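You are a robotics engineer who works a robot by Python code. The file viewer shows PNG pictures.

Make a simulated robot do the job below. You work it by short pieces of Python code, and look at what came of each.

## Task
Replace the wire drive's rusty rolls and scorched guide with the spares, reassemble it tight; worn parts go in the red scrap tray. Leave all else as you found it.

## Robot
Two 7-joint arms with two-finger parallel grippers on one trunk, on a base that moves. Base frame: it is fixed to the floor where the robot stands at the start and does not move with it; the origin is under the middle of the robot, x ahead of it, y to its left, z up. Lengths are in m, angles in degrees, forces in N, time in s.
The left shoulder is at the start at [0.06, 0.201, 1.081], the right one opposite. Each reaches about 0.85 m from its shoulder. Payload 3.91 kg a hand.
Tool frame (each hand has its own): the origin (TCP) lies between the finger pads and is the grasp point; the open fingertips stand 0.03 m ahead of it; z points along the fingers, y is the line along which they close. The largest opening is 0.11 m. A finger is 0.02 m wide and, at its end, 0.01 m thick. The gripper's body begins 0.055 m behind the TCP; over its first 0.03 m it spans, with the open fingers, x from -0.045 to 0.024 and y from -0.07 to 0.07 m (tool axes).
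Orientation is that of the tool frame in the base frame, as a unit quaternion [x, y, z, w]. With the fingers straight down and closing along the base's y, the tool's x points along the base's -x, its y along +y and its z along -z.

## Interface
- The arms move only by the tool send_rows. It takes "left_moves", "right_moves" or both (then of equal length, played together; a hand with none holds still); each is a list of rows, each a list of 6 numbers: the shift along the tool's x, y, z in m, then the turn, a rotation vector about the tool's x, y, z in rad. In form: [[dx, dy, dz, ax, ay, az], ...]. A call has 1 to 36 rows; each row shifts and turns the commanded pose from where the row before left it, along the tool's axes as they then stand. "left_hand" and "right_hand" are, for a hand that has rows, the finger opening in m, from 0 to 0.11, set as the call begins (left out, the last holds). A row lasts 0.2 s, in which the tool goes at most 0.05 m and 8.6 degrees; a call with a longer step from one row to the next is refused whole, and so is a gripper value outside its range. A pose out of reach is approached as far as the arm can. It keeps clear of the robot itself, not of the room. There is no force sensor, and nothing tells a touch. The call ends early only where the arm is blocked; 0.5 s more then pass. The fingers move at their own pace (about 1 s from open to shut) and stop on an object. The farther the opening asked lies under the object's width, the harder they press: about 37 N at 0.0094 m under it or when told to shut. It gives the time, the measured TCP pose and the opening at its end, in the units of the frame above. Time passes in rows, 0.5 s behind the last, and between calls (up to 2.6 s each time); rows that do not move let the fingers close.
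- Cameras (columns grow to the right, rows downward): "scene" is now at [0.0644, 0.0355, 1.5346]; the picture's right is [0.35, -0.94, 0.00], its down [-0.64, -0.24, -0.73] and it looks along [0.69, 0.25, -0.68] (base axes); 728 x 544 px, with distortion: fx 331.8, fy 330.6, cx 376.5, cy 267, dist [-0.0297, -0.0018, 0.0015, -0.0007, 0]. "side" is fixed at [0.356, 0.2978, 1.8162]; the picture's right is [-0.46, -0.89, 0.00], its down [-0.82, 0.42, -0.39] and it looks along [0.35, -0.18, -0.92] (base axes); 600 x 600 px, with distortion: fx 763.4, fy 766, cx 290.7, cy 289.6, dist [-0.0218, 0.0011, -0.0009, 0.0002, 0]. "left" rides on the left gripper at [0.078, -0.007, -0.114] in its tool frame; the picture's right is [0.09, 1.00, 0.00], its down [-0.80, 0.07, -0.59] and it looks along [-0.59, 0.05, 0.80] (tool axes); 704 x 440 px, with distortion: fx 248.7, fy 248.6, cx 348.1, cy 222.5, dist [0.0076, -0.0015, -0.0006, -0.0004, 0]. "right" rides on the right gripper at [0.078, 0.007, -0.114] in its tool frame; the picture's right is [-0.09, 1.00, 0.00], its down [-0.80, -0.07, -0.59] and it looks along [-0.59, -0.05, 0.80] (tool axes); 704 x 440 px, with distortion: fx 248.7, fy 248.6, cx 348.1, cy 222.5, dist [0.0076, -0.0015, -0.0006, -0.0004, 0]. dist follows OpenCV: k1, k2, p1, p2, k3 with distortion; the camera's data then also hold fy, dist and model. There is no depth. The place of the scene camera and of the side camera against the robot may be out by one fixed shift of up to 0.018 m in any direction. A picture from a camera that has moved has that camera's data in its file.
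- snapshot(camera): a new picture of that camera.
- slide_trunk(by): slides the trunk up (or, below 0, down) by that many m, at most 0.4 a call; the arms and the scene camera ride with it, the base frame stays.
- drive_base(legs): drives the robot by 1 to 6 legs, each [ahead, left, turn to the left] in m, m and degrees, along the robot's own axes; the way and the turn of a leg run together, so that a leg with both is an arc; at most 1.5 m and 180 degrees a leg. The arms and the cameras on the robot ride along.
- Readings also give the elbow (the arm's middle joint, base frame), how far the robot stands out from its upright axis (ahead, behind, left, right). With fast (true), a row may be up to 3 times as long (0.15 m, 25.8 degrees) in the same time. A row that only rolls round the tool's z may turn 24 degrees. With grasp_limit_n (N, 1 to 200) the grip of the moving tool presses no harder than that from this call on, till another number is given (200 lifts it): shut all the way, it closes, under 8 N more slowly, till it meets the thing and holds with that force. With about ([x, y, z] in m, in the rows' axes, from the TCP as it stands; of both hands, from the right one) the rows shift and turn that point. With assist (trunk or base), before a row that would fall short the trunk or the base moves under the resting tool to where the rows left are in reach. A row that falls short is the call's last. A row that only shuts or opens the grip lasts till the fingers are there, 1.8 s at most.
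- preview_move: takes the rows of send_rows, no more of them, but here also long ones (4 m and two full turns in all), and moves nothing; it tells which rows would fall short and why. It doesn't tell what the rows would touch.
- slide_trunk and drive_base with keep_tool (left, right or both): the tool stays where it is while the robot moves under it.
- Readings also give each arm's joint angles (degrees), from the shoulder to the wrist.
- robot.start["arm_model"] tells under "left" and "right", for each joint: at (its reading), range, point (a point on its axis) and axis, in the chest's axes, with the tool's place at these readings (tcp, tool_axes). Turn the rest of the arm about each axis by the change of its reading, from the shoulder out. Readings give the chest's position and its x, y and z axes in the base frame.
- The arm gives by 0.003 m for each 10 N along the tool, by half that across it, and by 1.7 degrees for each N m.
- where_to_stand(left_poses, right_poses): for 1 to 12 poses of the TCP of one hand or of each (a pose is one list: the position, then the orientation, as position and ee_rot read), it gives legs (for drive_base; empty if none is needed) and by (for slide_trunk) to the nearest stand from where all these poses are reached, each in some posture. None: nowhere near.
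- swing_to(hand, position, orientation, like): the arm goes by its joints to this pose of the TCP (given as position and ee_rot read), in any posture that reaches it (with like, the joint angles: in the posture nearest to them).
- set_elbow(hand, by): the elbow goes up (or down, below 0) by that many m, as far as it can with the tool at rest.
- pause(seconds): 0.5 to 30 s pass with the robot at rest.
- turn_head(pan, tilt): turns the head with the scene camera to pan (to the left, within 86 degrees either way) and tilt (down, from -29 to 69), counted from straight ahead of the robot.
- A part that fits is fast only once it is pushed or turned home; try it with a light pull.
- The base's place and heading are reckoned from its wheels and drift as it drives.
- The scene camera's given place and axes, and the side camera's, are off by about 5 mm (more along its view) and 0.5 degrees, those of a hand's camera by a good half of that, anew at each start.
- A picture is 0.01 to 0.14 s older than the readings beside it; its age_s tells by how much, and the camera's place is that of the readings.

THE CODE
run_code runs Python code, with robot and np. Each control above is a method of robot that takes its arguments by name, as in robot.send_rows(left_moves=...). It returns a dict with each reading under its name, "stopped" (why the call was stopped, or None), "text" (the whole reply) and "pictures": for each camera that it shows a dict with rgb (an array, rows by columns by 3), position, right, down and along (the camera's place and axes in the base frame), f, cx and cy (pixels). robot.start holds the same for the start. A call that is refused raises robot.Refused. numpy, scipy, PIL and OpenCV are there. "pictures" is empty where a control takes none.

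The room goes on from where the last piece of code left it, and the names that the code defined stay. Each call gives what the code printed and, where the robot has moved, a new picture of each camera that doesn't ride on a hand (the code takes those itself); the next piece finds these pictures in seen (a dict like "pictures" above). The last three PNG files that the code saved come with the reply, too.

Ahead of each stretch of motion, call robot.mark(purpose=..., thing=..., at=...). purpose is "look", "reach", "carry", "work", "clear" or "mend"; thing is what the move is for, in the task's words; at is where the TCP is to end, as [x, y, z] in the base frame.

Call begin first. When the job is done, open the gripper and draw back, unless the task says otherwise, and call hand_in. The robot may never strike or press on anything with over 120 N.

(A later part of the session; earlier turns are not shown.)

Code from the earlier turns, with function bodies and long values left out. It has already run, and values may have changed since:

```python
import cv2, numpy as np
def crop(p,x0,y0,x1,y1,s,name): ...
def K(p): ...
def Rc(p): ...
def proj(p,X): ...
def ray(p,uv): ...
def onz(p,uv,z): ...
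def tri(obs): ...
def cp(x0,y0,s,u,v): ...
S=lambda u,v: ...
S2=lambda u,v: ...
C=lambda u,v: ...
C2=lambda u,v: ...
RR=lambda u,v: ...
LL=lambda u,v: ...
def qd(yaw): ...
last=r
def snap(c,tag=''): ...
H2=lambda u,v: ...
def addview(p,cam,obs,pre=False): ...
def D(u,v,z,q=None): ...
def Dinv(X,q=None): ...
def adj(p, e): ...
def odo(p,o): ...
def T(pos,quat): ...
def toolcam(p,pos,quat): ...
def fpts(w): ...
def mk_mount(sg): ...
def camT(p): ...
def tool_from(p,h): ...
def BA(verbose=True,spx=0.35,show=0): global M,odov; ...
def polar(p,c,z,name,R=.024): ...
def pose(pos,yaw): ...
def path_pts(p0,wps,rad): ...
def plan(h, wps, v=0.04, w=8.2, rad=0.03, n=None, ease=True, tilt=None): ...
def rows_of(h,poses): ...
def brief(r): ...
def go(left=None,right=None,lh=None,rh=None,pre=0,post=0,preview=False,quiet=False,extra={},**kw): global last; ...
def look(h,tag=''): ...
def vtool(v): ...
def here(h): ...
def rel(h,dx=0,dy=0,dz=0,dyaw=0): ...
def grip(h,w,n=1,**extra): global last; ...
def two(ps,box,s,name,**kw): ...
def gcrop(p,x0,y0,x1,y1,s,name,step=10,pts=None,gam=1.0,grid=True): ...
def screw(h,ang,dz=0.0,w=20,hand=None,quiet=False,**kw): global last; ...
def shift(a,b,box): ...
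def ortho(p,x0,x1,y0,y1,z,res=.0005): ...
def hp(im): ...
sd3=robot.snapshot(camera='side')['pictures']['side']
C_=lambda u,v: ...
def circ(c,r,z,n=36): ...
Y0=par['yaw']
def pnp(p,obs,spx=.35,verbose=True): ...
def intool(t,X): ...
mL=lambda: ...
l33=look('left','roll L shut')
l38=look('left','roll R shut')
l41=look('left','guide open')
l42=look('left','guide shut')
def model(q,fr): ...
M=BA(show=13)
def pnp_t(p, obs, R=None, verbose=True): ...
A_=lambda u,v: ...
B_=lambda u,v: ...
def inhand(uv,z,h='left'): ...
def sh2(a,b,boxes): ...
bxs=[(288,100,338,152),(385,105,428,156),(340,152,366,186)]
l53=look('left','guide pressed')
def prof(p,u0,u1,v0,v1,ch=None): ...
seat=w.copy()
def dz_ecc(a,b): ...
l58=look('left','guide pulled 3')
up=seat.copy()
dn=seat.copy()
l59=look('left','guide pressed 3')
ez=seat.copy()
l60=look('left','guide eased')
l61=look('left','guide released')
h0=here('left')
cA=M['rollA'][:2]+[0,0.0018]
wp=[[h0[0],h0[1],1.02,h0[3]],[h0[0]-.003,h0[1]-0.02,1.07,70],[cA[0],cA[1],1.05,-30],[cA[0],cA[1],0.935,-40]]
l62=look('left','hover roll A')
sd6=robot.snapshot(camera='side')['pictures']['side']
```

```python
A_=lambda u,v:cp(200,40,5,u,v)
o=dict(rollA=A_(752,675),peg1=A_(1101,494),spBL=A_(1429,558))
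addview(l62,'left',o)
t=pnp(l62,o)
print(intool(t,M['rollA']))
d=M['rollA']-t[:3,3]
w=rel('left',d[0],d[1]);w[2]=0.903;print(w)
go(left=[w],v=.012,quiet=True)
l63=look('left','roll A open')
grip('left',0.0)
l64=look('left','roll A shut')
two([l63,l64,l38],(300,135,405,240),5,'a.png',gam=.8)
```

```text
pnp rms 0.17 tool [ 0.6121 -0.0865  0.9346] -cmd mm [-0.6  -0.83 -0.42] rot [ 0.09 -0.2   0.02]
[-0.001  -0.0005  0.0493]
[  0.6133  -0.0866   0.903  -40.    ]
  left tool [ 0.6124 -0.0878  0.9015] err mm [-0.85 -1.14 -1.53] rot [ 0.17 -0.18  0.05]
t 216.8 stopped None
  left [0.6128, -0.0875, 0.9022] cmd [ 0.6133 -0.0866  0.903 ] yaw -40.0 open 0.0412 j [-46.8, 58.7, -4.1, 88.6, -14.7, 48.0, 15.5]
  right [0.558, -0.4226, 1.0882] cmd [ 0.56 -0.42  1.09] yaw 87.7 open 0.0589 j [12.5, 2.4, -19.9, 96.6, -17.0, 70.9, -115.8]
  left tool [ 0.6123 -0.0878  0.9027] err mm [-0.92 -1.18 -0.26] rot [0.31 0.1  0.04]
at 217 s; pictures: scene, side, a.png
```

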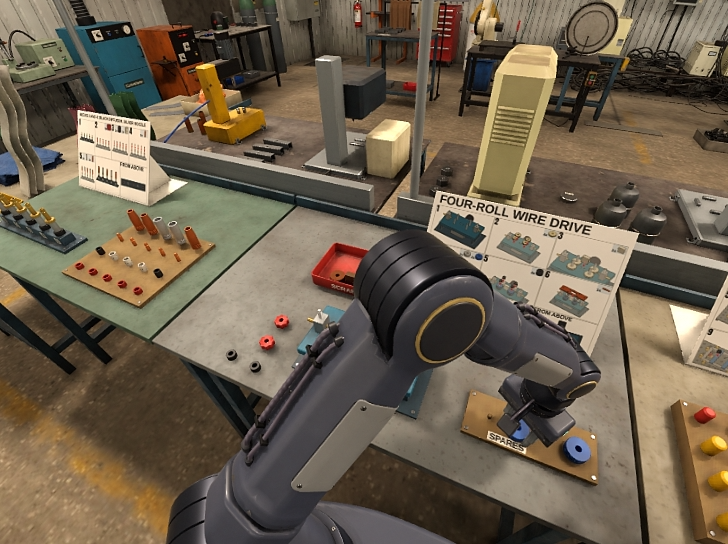

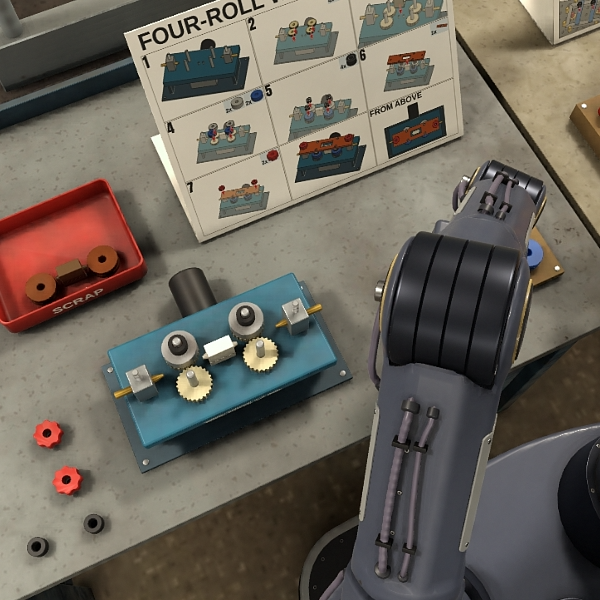

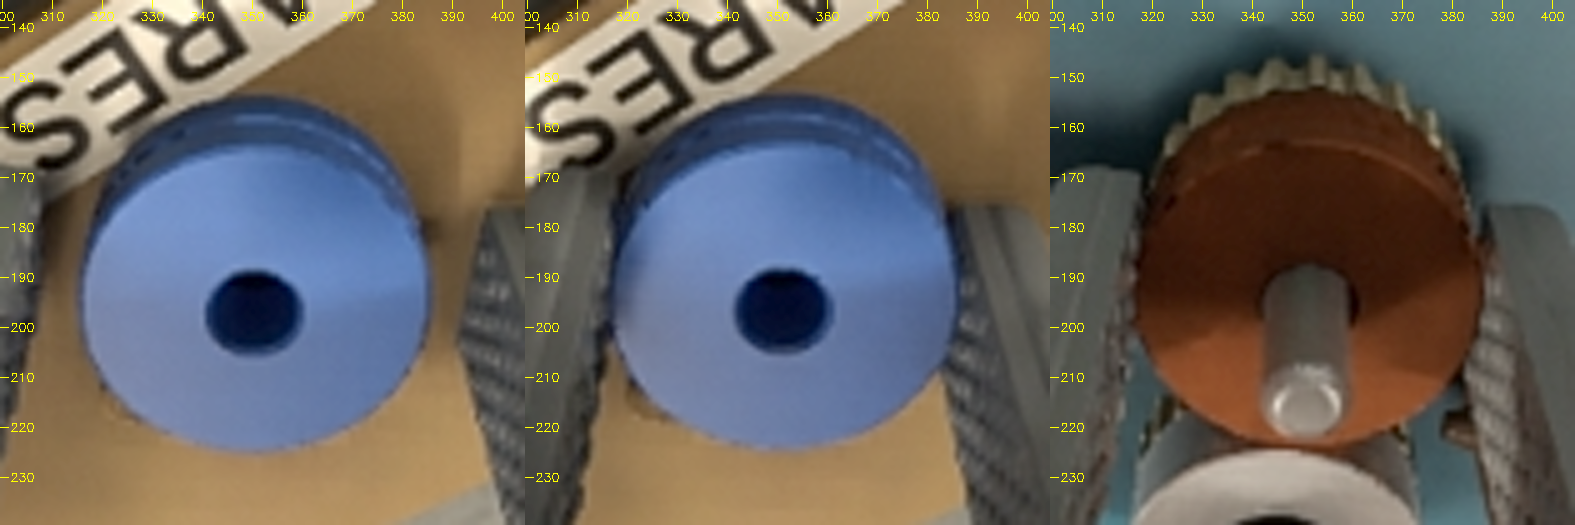

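```python
h0=here('left');c=M['tFL'][:2]+[0.0003,0.0016]
robot.mark(purpose="carry",thing="first spare roll, onto the left front pin",at=[c[0],c[1],0.975])
go(left=[[h0[0],h0[1],0.93,h0[3]],[h0[0],h0[1]+0.01,1.07,-30],[c[0],c[1],1.07,Y0],[c[0],c[1],1.017,Y0]],rad=[.01,.06,.025],quiet=True)
l65=look('left','roll A hover pin L')
gcrop(l65,200,90,500,270,5,'a.png',pts=proj(l65['pc'],list(M.values())),gam=.9)
two([l64,l65],(312,145,392,230),9,'b.png',gam=.8,step=5)
```

```text
left tool [0.6335 0.282  1.0162] err mm [-0.17 -0.84 -0.76] rot [ 0.27 -0.02 -0.06]
at 220 s; pictures: scene, side, a.png, b.png
```

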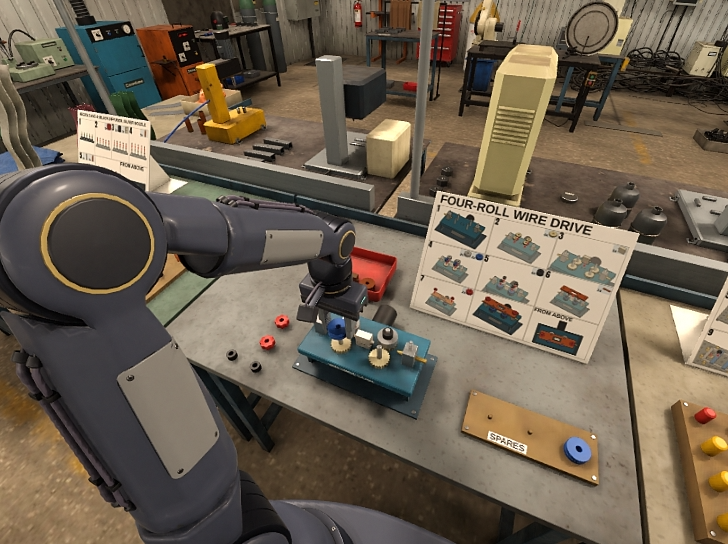

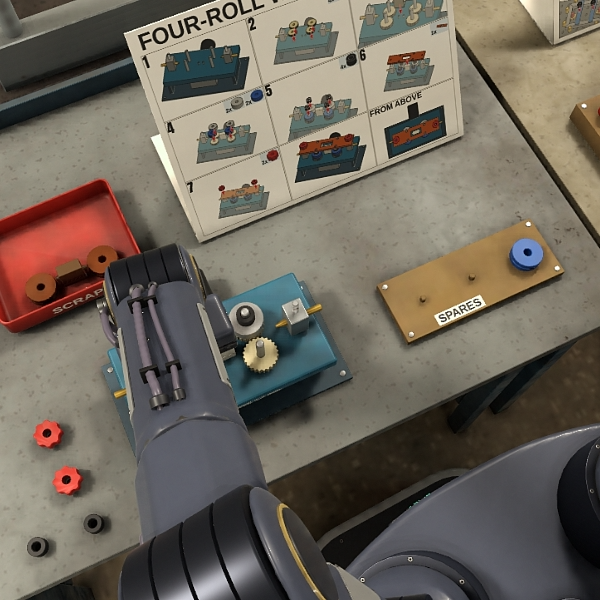

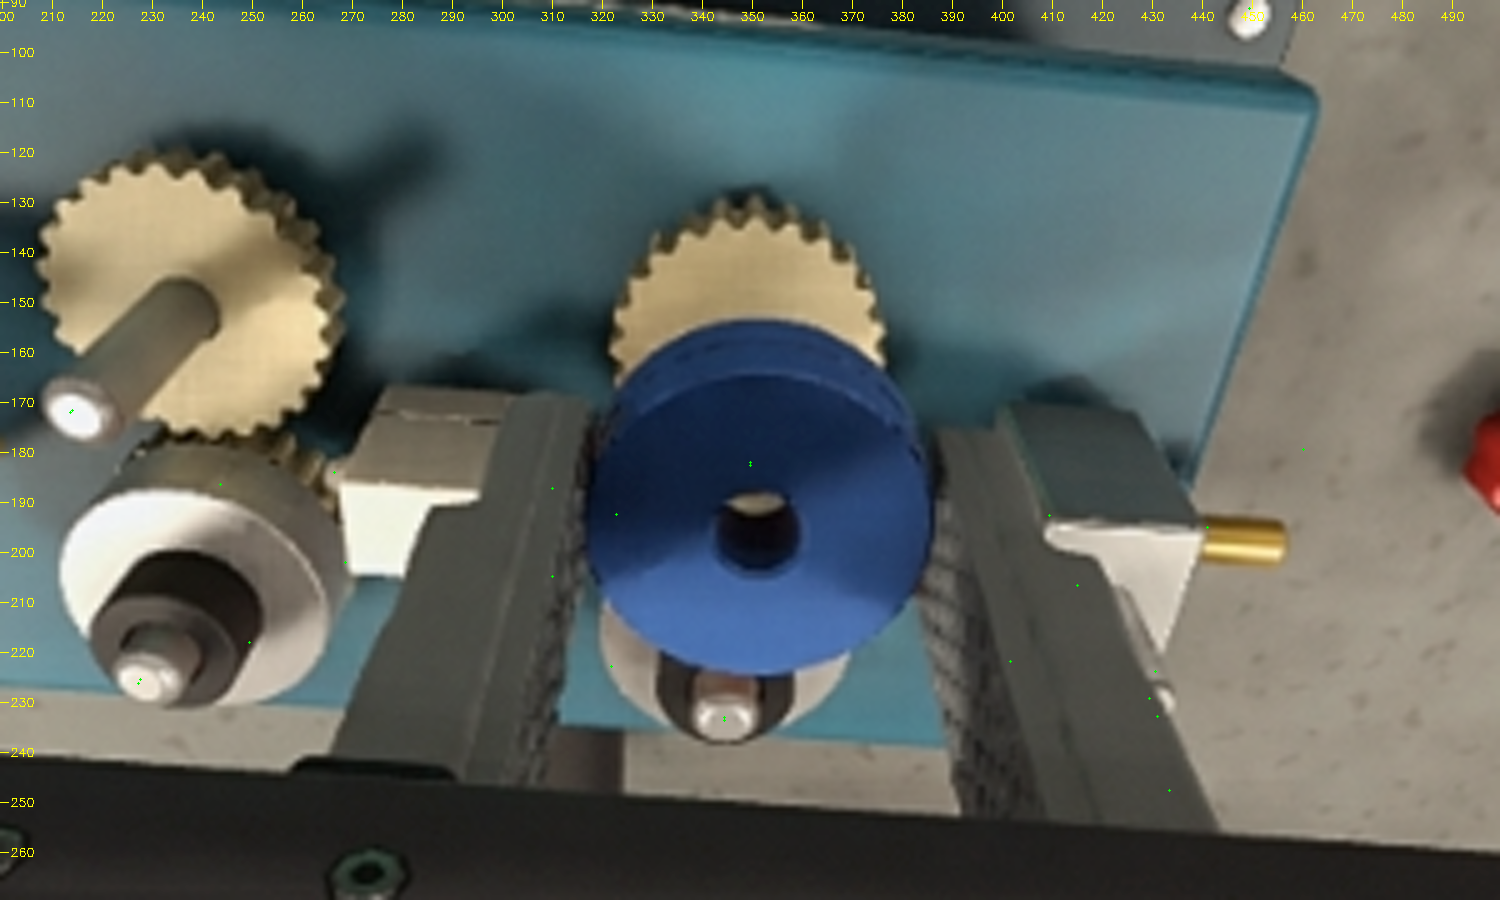

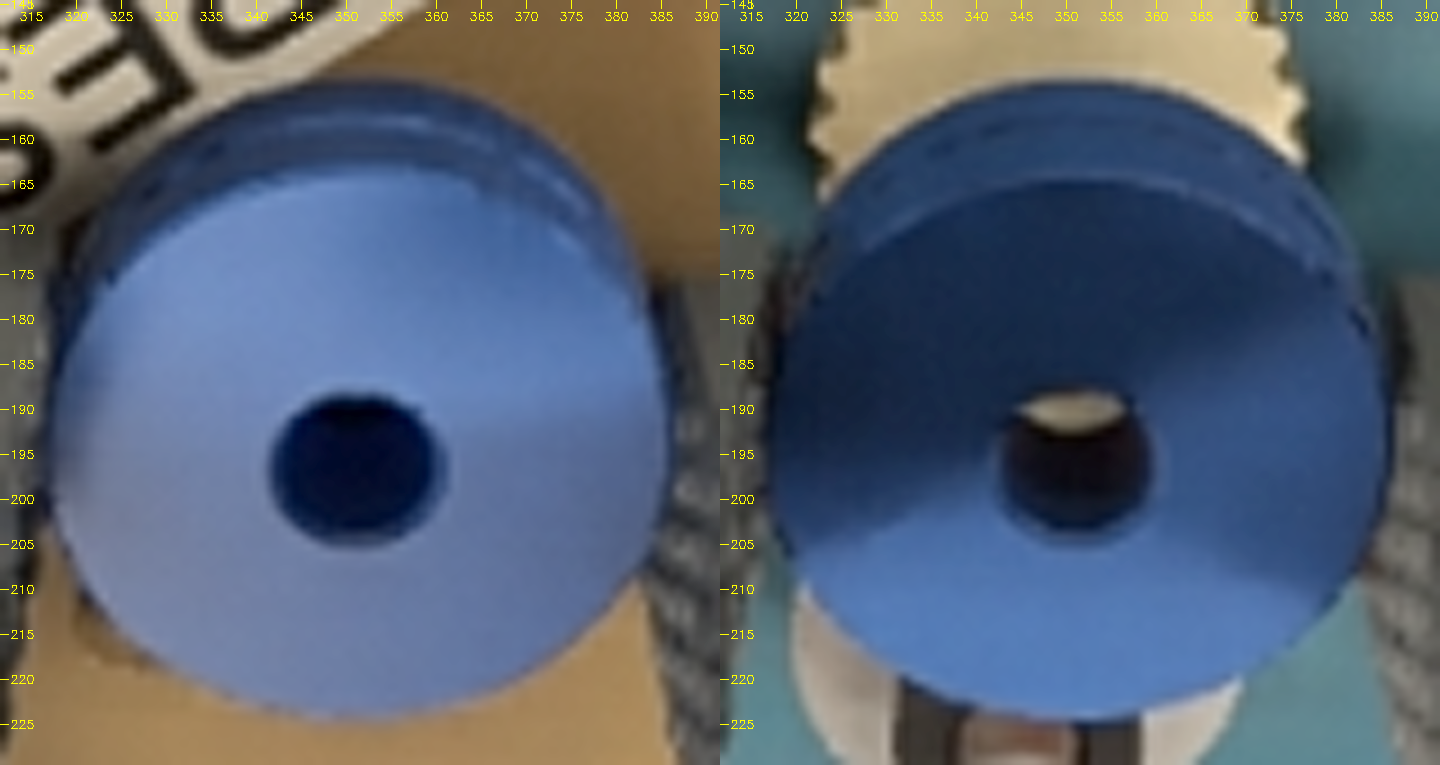

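```python
A_=lambda u,v:cp(200,90,5,u,v)
o=dict(tFR=A_(77,413),tBR=A_(143,684),tBL=A_(725,719),oLFL=A_(1203,529),oLFR=A_(1047,524),boltFL=A_(1248,14))
t=pnp(l65,o)
hole=inhand((351.1,196.7),0.017);print('hole',hole,'pin',intool(t,M['tFL']))
e=intool(t,M['tFL'])-hole;d=t[:3,:3]@np.r_[e[:2],0];print(d)
w1=rel('left',d[0],d[1],-0.002);w2=w1.copy();w2[2]=1.004
go(left=[w1,w2],v=.004,rad=.001)
l66=look('left','roll A entered')
two([l65,l66],(290,110,420,260),6,'a.png',gam=.8,X=list(M.values()))
```

```text
pnp rms 0.35 tool [0.6325 0.2819 1.0167] -cmd mm [-1.09 -0.9  -0.3 ] rot [ 0.25  0.01 -0.03]
hole [ 0.0001 -0.0002  0.017 ] pin [-0.0008 -0.0008  0.0361]
[ 0.0009 -0.0006 -0.    ]
t 221.7 stopped None
  left [0.6338, 0.2818, 1.0042] cmd [0.6345 0.2822 1.004 ] yaw -2.6 open 0.0412 j [-21.6, 19.2, -24.6, 109.2, -15.6, 53.6, 4.8]
  right [0.5581, -0.4219, 1.0886] cmd [ 0.56 -0.42  1.09] yaw 87.7 open 0.0589 j [12.6, 2.5, -20.0, 96.5, -16.9, 70.8, -115.9]
  left tool [0.6347 0.2813 1.0039] err mm [ 0.13 -0.96 -0.1 ] rot [0.28 0.09 0.05]
at 222 s; pictures: scene, side, a.png
```

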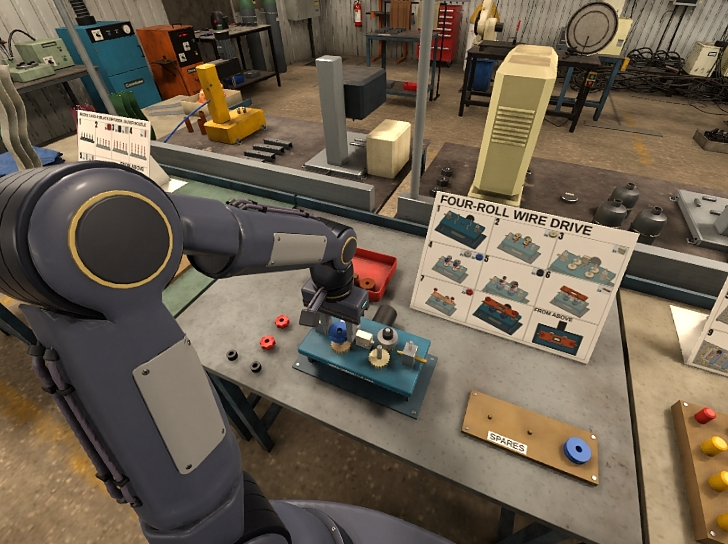

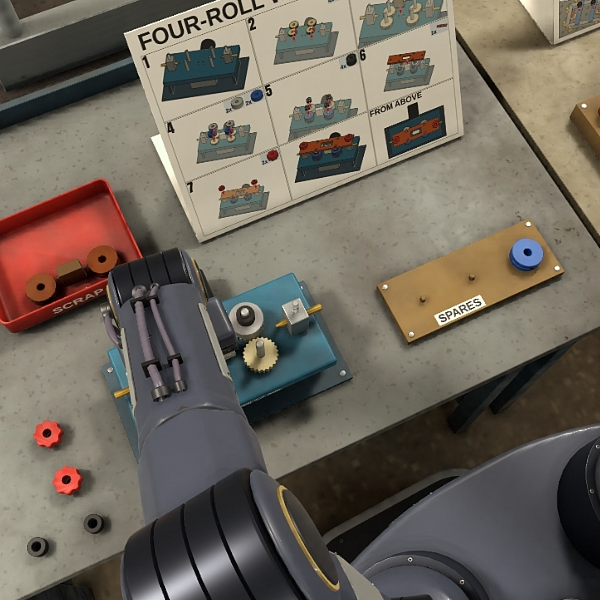

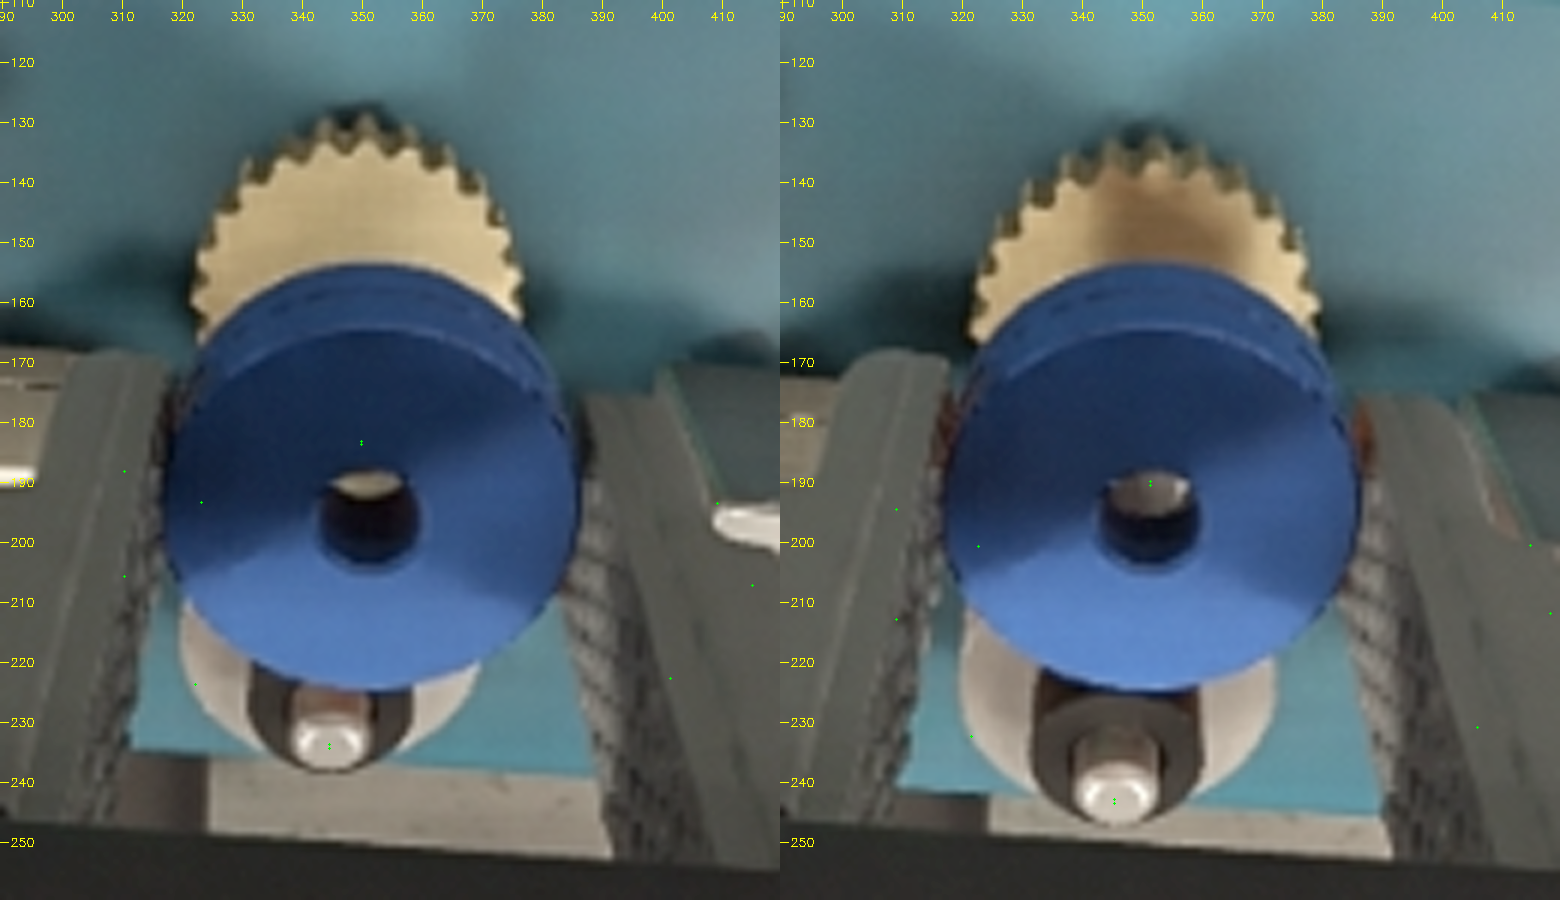

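```python
w=rel('left',-0.0003,-0.0001);w[2]=0.9715
go(left=[w],v=.007)
l67=look('left','roll A seated')
two([l33,l67],(290,130,420,260),6,'a.png',gam=.8)
```

```text
t 223.2 stopped None
  left [0.6338, 0.2818, 0.9766] cmd [0.6342 0.2821 0.9715] yaw -2.6 open 0.0412 j [-19.6, 22.5, -24.5, 111.2, -15.1, 48.0, 4.2]
  right [0.5575, -0.422, 1.0887] cmd [ 0.56 -0.42  1.09] yaw 87.7 open 0.0589 j [12.6, 2.5, -20.0, 96.6, -16.9, 70.7, -115.9]
  left tool [0.6338 0.2815 0.9751] err mm [-0.38 -0.62  3.58] rot [ 0.23  0.1  -0.07]
at 223 s; pictures: scene, side, a.png
```

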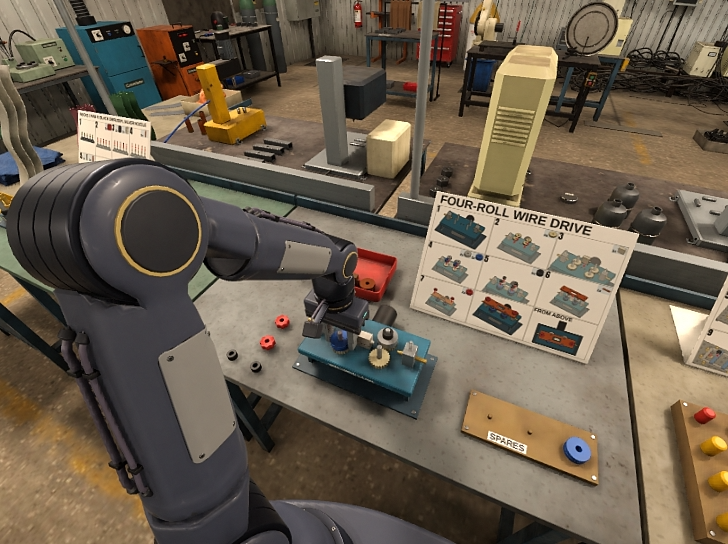

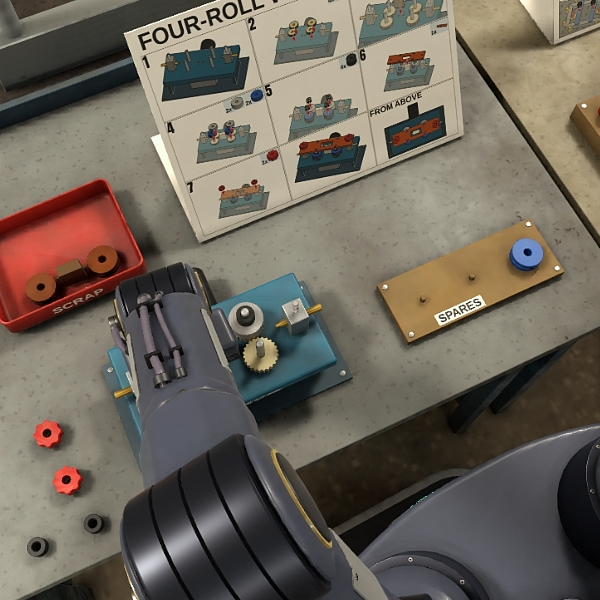

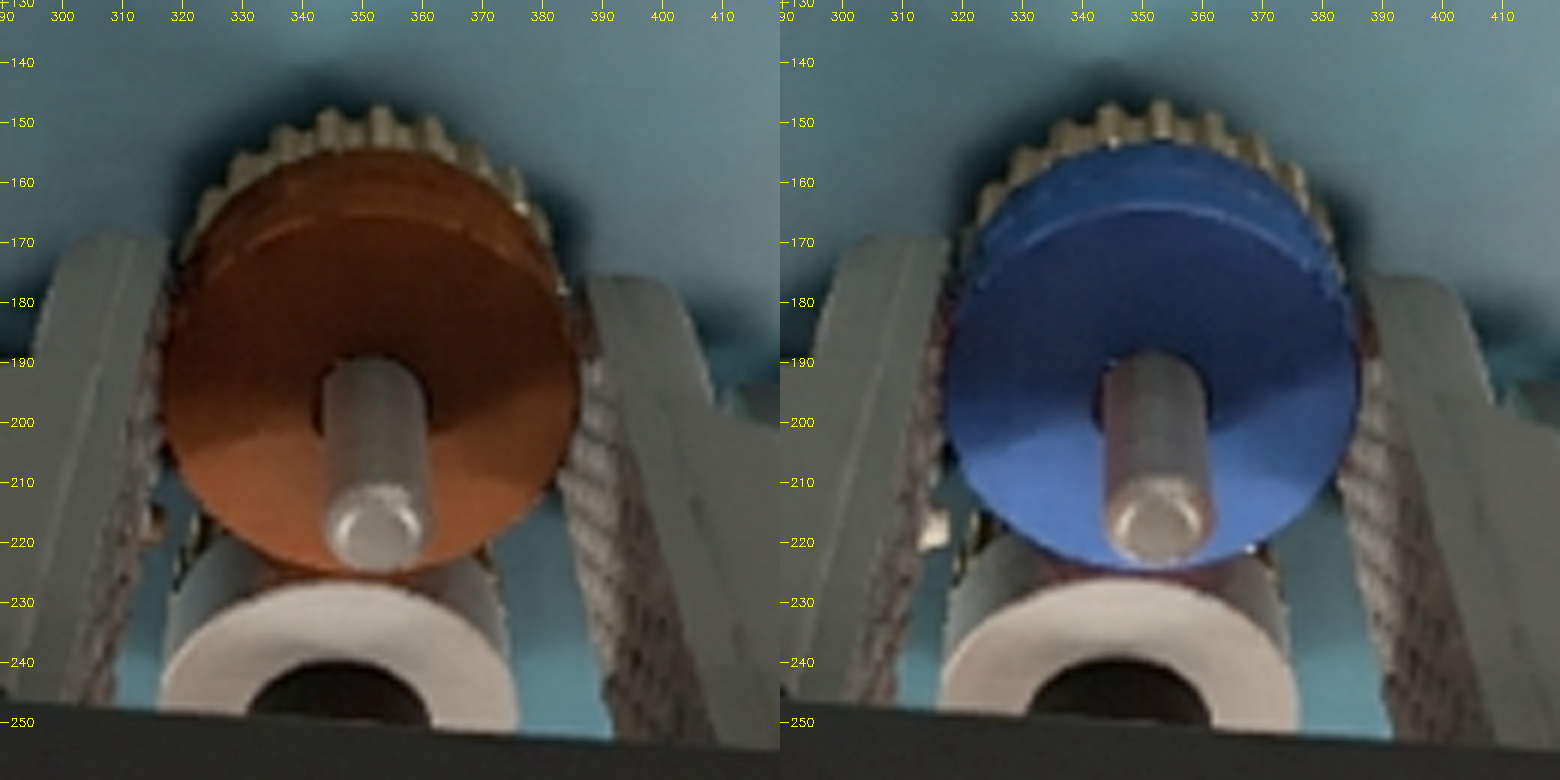

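```python
robot.mark(purpose="clear",thing="first spare roll, seated on its pin",at=[*here('left')[:2],1.05])
go(left=[rel('left',dz=0.0038)],v=.004,quiet=True)
grip('left',0.051)
h0=here('left');cB=M['rollB'][:2]+[0.0005,0.001]
robot.mark(purpose="reach",thing="second spare roll",at=[cB[0],cB[1],0.903])
wp=[[h0[0],h0[1],1.06,Y0],[cB[0],cB[1],1.05,Y0],[cB[0],cB[1],0.935,Y0]]
r=go(left=wp,rad=[.03,.07])
l68=look('left','hover roll B')
gcrop(l68,260,60,580,270,5,'a.png',pts=proj(l68['pc'],list(M.values())),gam=1)
```

```text
t 224.6 stopped None
  left [0.634, 0.2817, 0.9766] cmd [0.6342 0.2821 0.9753] yaw -2.6 open 0.0511 j [-19.3, 22.2, -24.3, 111.2, -14.7, 48.0, 3.7]
  right [0.5579, -0.4218, 1.0879] cmd [ 0.56 -0.42  1.09] yaw 87.7 open 0.0589 j [12.6, 2.5, -20.0, 96.5, -16.9, 70.8, -115.9]
t 228.8 stopped None
  left [0.6108, -0.1922, 0.9352] cmd [ 0.6111 -0.1908  0.935 ] yaw -2.6 open 0.0511 j [-56.7, 68.4, -7.9, 66.2, -5.3, 61.7, 53.3]
  right [0.5578, -0.4223, 1.0878] cmd [ 0.56 -0.42  1.09] yaw 87.7 open 0.0589 j [12.5, 2.4, -19.9, 96.7, -17.0, 70.8, -115.7]
  left tool [ 0.609  -0.1935  0.9358] err mm [-2.05 -2.68  0.75] rot [ 0.12  0.11 -0.02]
at 229 s; pictures: scene, side, a.png
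```

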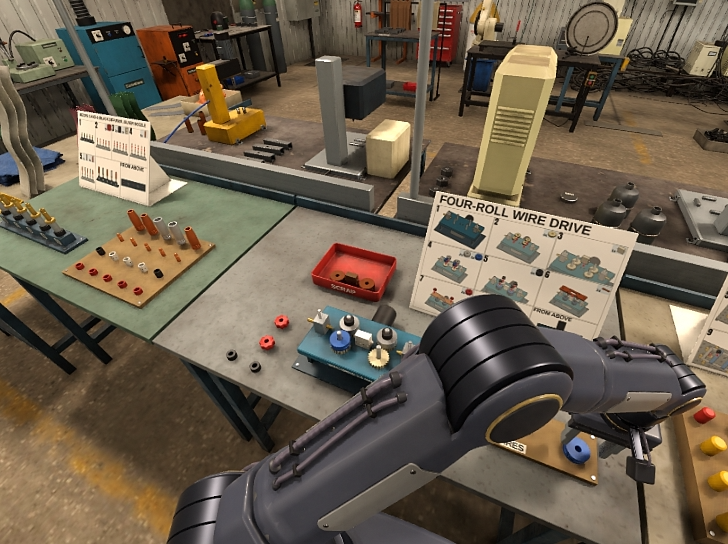

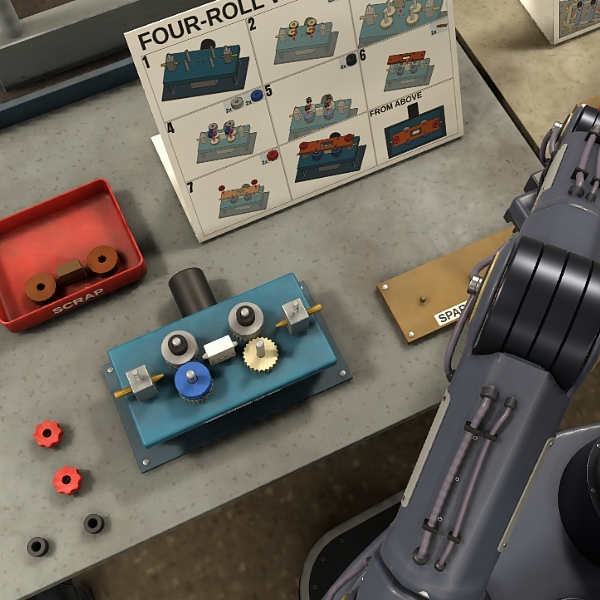

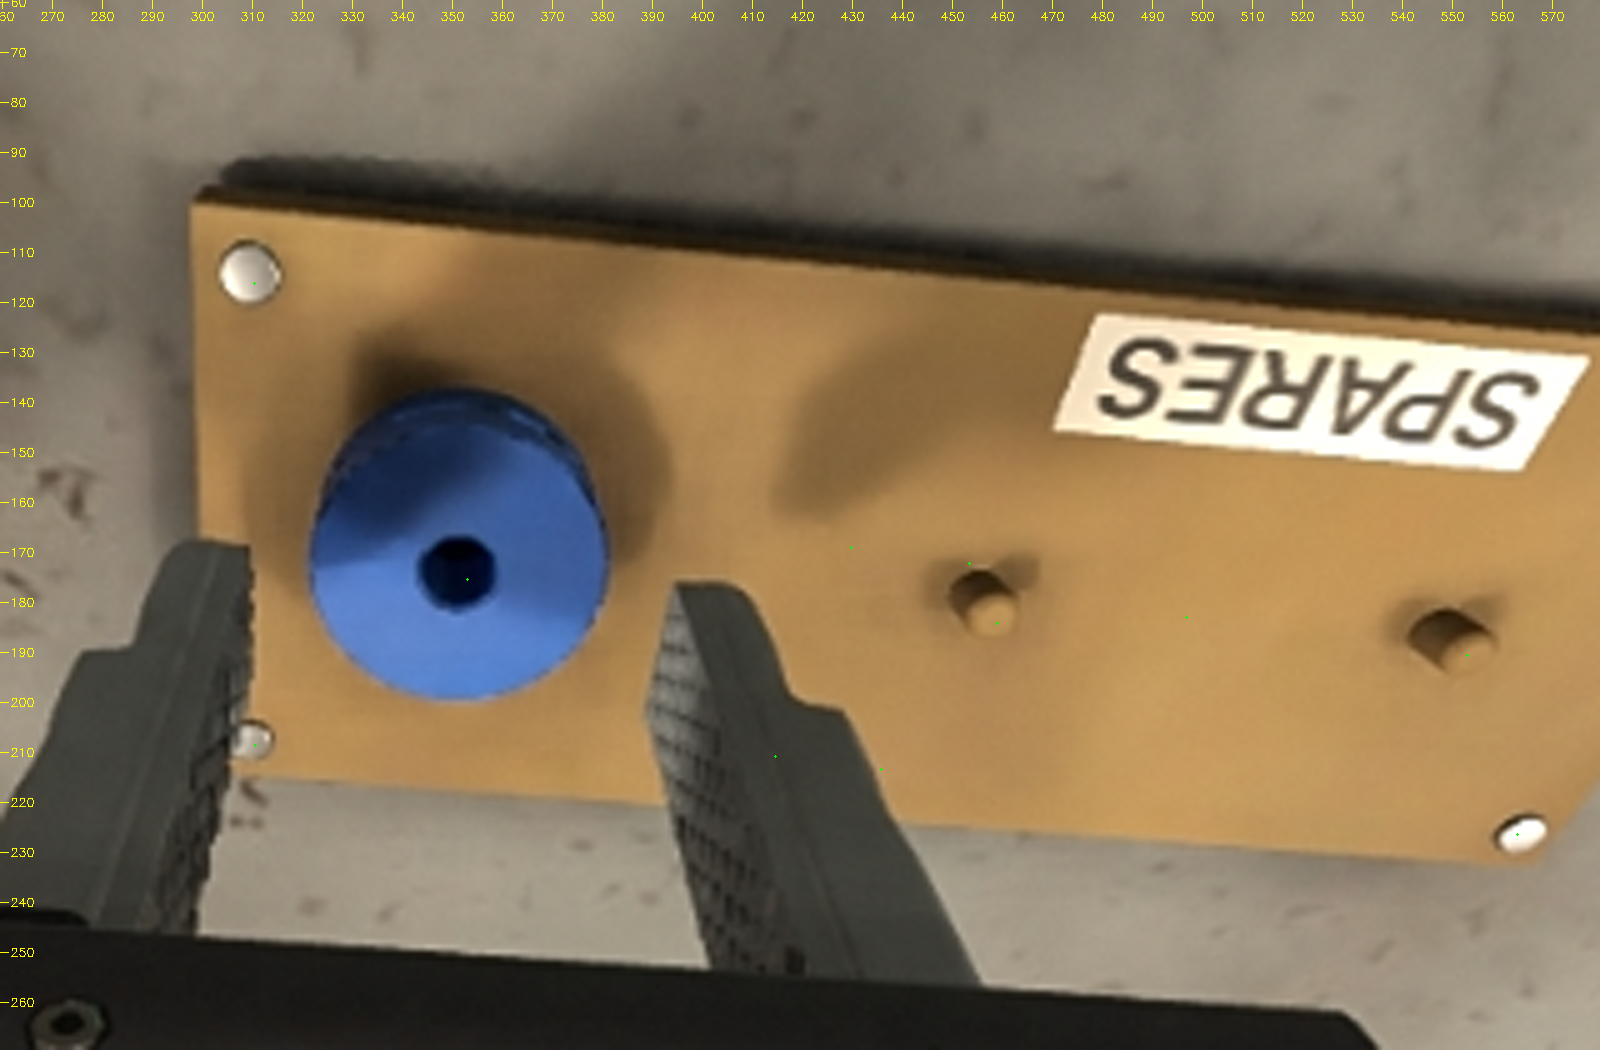

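```python
A_=lambda u,v:cp(260,60,5,u,v)
o=dict(rollB=A_(457,573),peg1=A_(1470,655),spBL=A_(1521,833),spFR=A_(249,272),spBR=A_(249,739))
t=pnp(l68,o)
hb=onz(l68['pc'],o['rollB'],0.8855);print(hb,intool(t,hb))
d=hb-t[:3,3]
w=rel('left',d[0],d[1]);w[2]=0.9025;print(w)
go(left=[w],v=.012,quiet=True)
l69=look('left','roll B open')
grip('left',0.0)
l70=look('left','roll B shut')
h0=here('left');c=M['tFR'][:2]+[0.001,0.001]
robot.mark(purpose="carry",thing="second spare roll, onto the right front pin",at=[c[0],c[1],0.975])
if 0.039<last['left_opening']<0.043:
    go(left=[[h0[0],h0[1],1.07,Y0],[c[0],c[1],1.07,Y0],[c[0],c[1],1.017,Y0]],rad=[.07,.025],quiet=True)
    l71=look('left','roll B hover pin R')
    gcrop(l71,210,90,510,270,5,'a.png',pts=proj(l71['pc'],list(M.values())),gam=.9)
    two([l69,l70,l71],(312,145,392,230),7,'b.png',gam=.8,step=5)
```

```text
pnp rms 0.37 tool [ 0.6103 -0.1926  0.9349] -cmd mm [-0.77 -1.77 -0.06] rot [0.   0.06 0.1 ]
[ 0.6111 -0.1924  0.8855] [-0.0008  0.0002  0.0494]
[ 0.6118 -0.1906  0.9025 -2.5541]
  left tool [ 0.6102 -0.1927  0.9033] err mm [-1.66 -2.12  0.75] rot [-0.04  0.03 -0.04]
t 231.3 stopped None
  left [0.6103, -0.1928, 0.9023] cmd [ 0.6118 -0.1906  0.9025] yaw -2.6 open 0.0413 j [-56.0, 71.5, -7.9, 66.7, -5.4, 58.1, 53.2]
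  right [0.5579, -0.4222, 1.0877] cmd [ 0.56 -0.42  1.09] yaw 87.7 open 0.0589 j [12.5, 2.5, -19.9, 96.7, -17.0, 70.7, -115.8]
  left tool [ 0.6109 -0.1921  0.9021] err mm [-0.91 -1.56 -0.4 ] rot [0.14 0.   0.11]
  left tool [0.6291 0.1929 1.0164] err mm [-1.46 -3.46 -0.61] rot [ 0.16  0.16 -0.09]
at 235 s; pictures: scene, side, a.png, b.png
```

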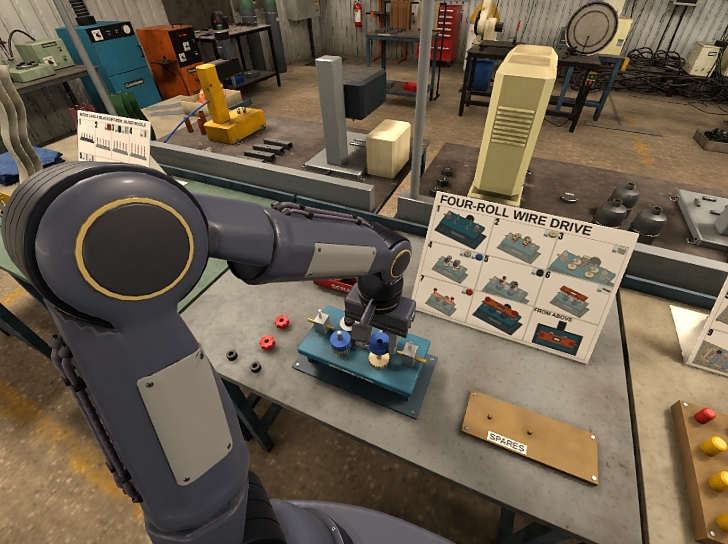

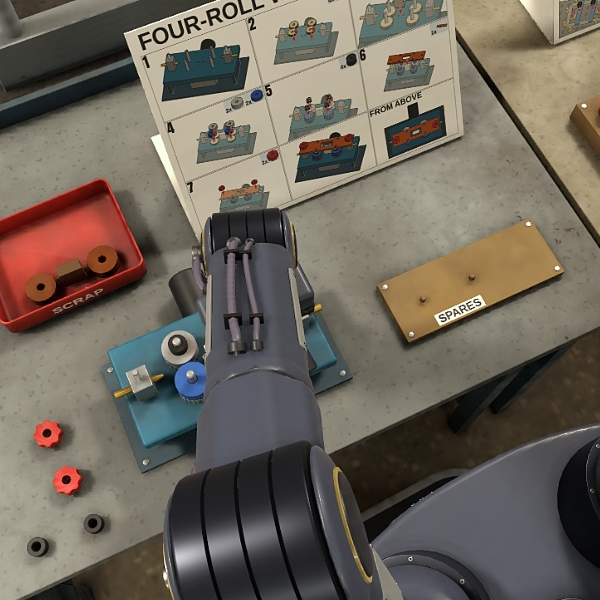

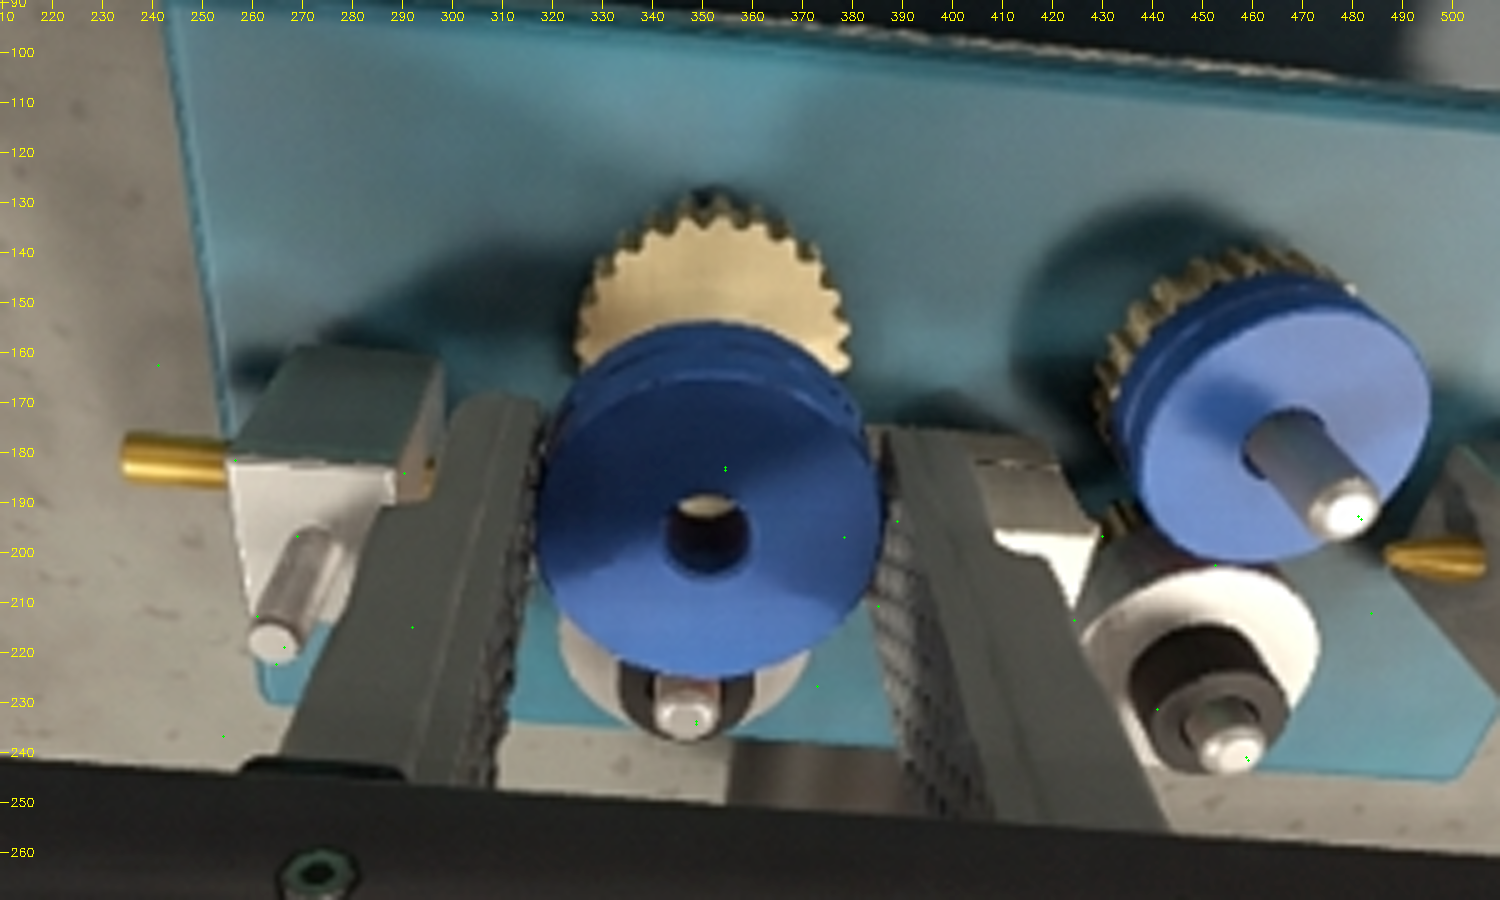

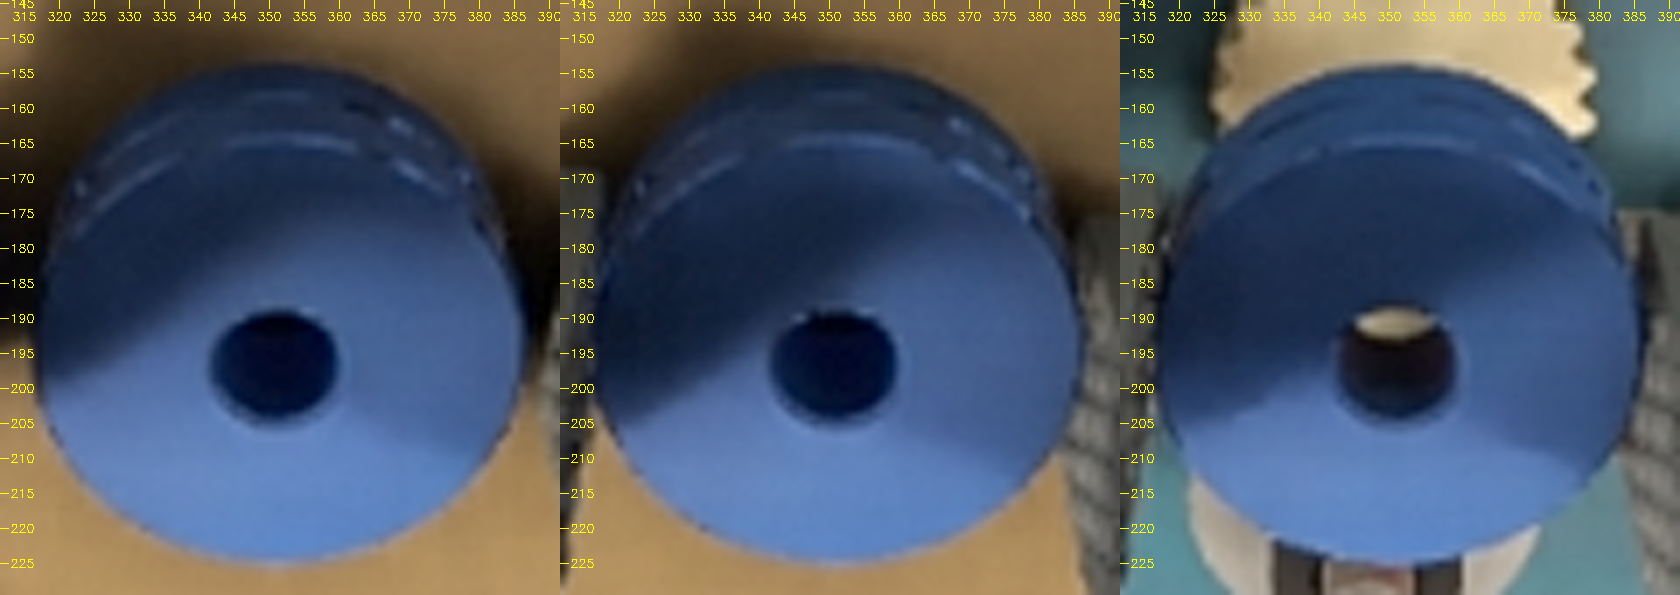

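```python
A_=lambda u,v:cp(210,90,5,u,v)
o=dict(tFL=A_(1346,514),tBL=A_(1234,755),tBR=A_(686,717),studR=A_(272,641),oRFR=A_(226,459),oRFL=A_(395,468))
t=pnp(l71,o)
hole=inhand((351.1,197.0),0.0168);print('hole',hole,'pin',intool(t,M['tFR']))
e=intool(t,M['tFR'])-hole;d=t[:3,:3]@np.r_[e[:2],0];print(d)
w1=rel('left',d[0]*.8,d[1]*.8,-0.002);w2=w1.copy();w2[2]=1.005
go(left=[w1,w2],v=.004,rad=.001)
l72=look('left','roll B entered')
two([l71,l72],(290,110,420,260),6,'a.png',gam=.8,X=list(M.values()))
```

```text
pnp rms 0.23 tool [0.6292 0.1943 1.017 ] -cmd mm [-1.37 -2.07 -0.01] rot [0.17 0.14 0.02]
hole [-0.     -0.0002  0.0168] pin [-0.0004  0.001   0.0364]
[0.0005 0.0012 0.    ]
t 236.1 stopped None
  left [0.6304, 0.1959, 1.0052] cmd [0.6309 0.1973 1.005 ] yaw -2.6 open 0.0413 j [-29.3, 22.7, -18.7, 109.8, -15.7, 53.8, 18.9]
  right [0.558, -0.4219, 1.0878] cmd [ 0.56 -0.42  1.09] yaw 87.7 open 0.0589 j [12.6, 2.5, -20.0, 96.6, -16.9, 70.7, -115.9]
  left tool [0.6293 0.1956 1.0054] err mm [-1.64 -1.75  0.38] rot [ 0.15  0.17 -0.02]
at 236 s; pictures: scene, side, a.png
```

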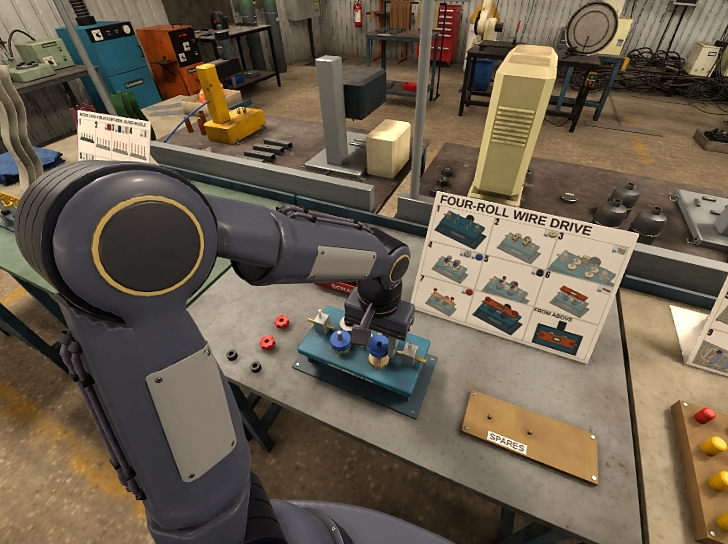

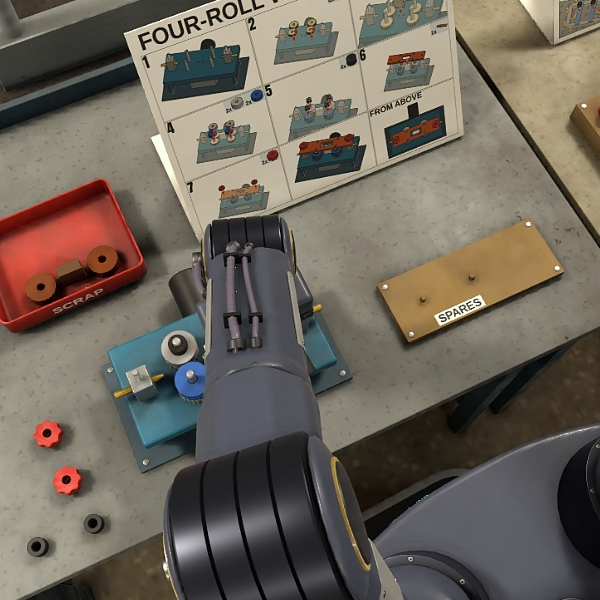

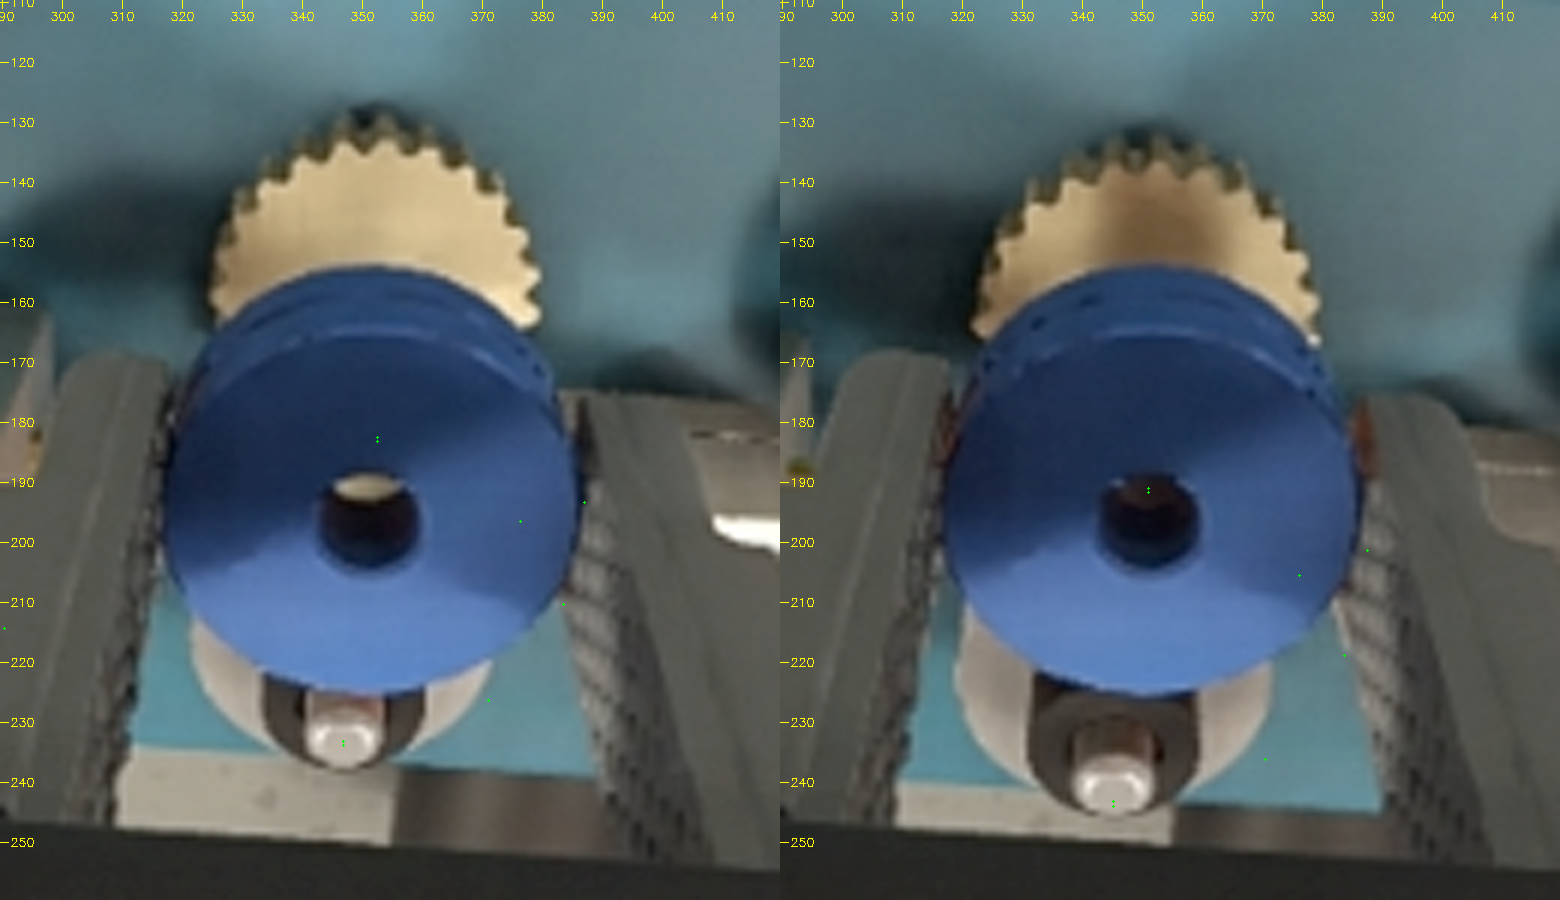

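```python
w=rel('left',-0.0002,0);w[2]=0.9715
go(left=[w],v=.007)
l73=look('left','roll B seated')
two([l38,l73],(290,130,420,260),6,'a.png',gam=.8)
```

```text
t 237.7 stopped None
  left [0.6305, 0.1952, 0.9759] cmd [0.6307 0.1973 0.9715] yaw -2.6 open 0.0413 j [-28.9, 26.4, -20.4, 111.9, -14.7, 47.8, 17.8]
  right [0.5574, -0.4207, 1.0892] cmd [ 0.56 -0.42  1.09] yaw 87.7 open 0.0589 j [12.6, 2.5, -20.0, 96.5, -16.9, 70.8, -115.9]
  left tool [0.6302 0.196  0.9759] err mm [-0.51 -1.37  4.4 ] rot [ 0.11  0.   -0.13]
at 238 s; pictures: scene, side, a.png
```

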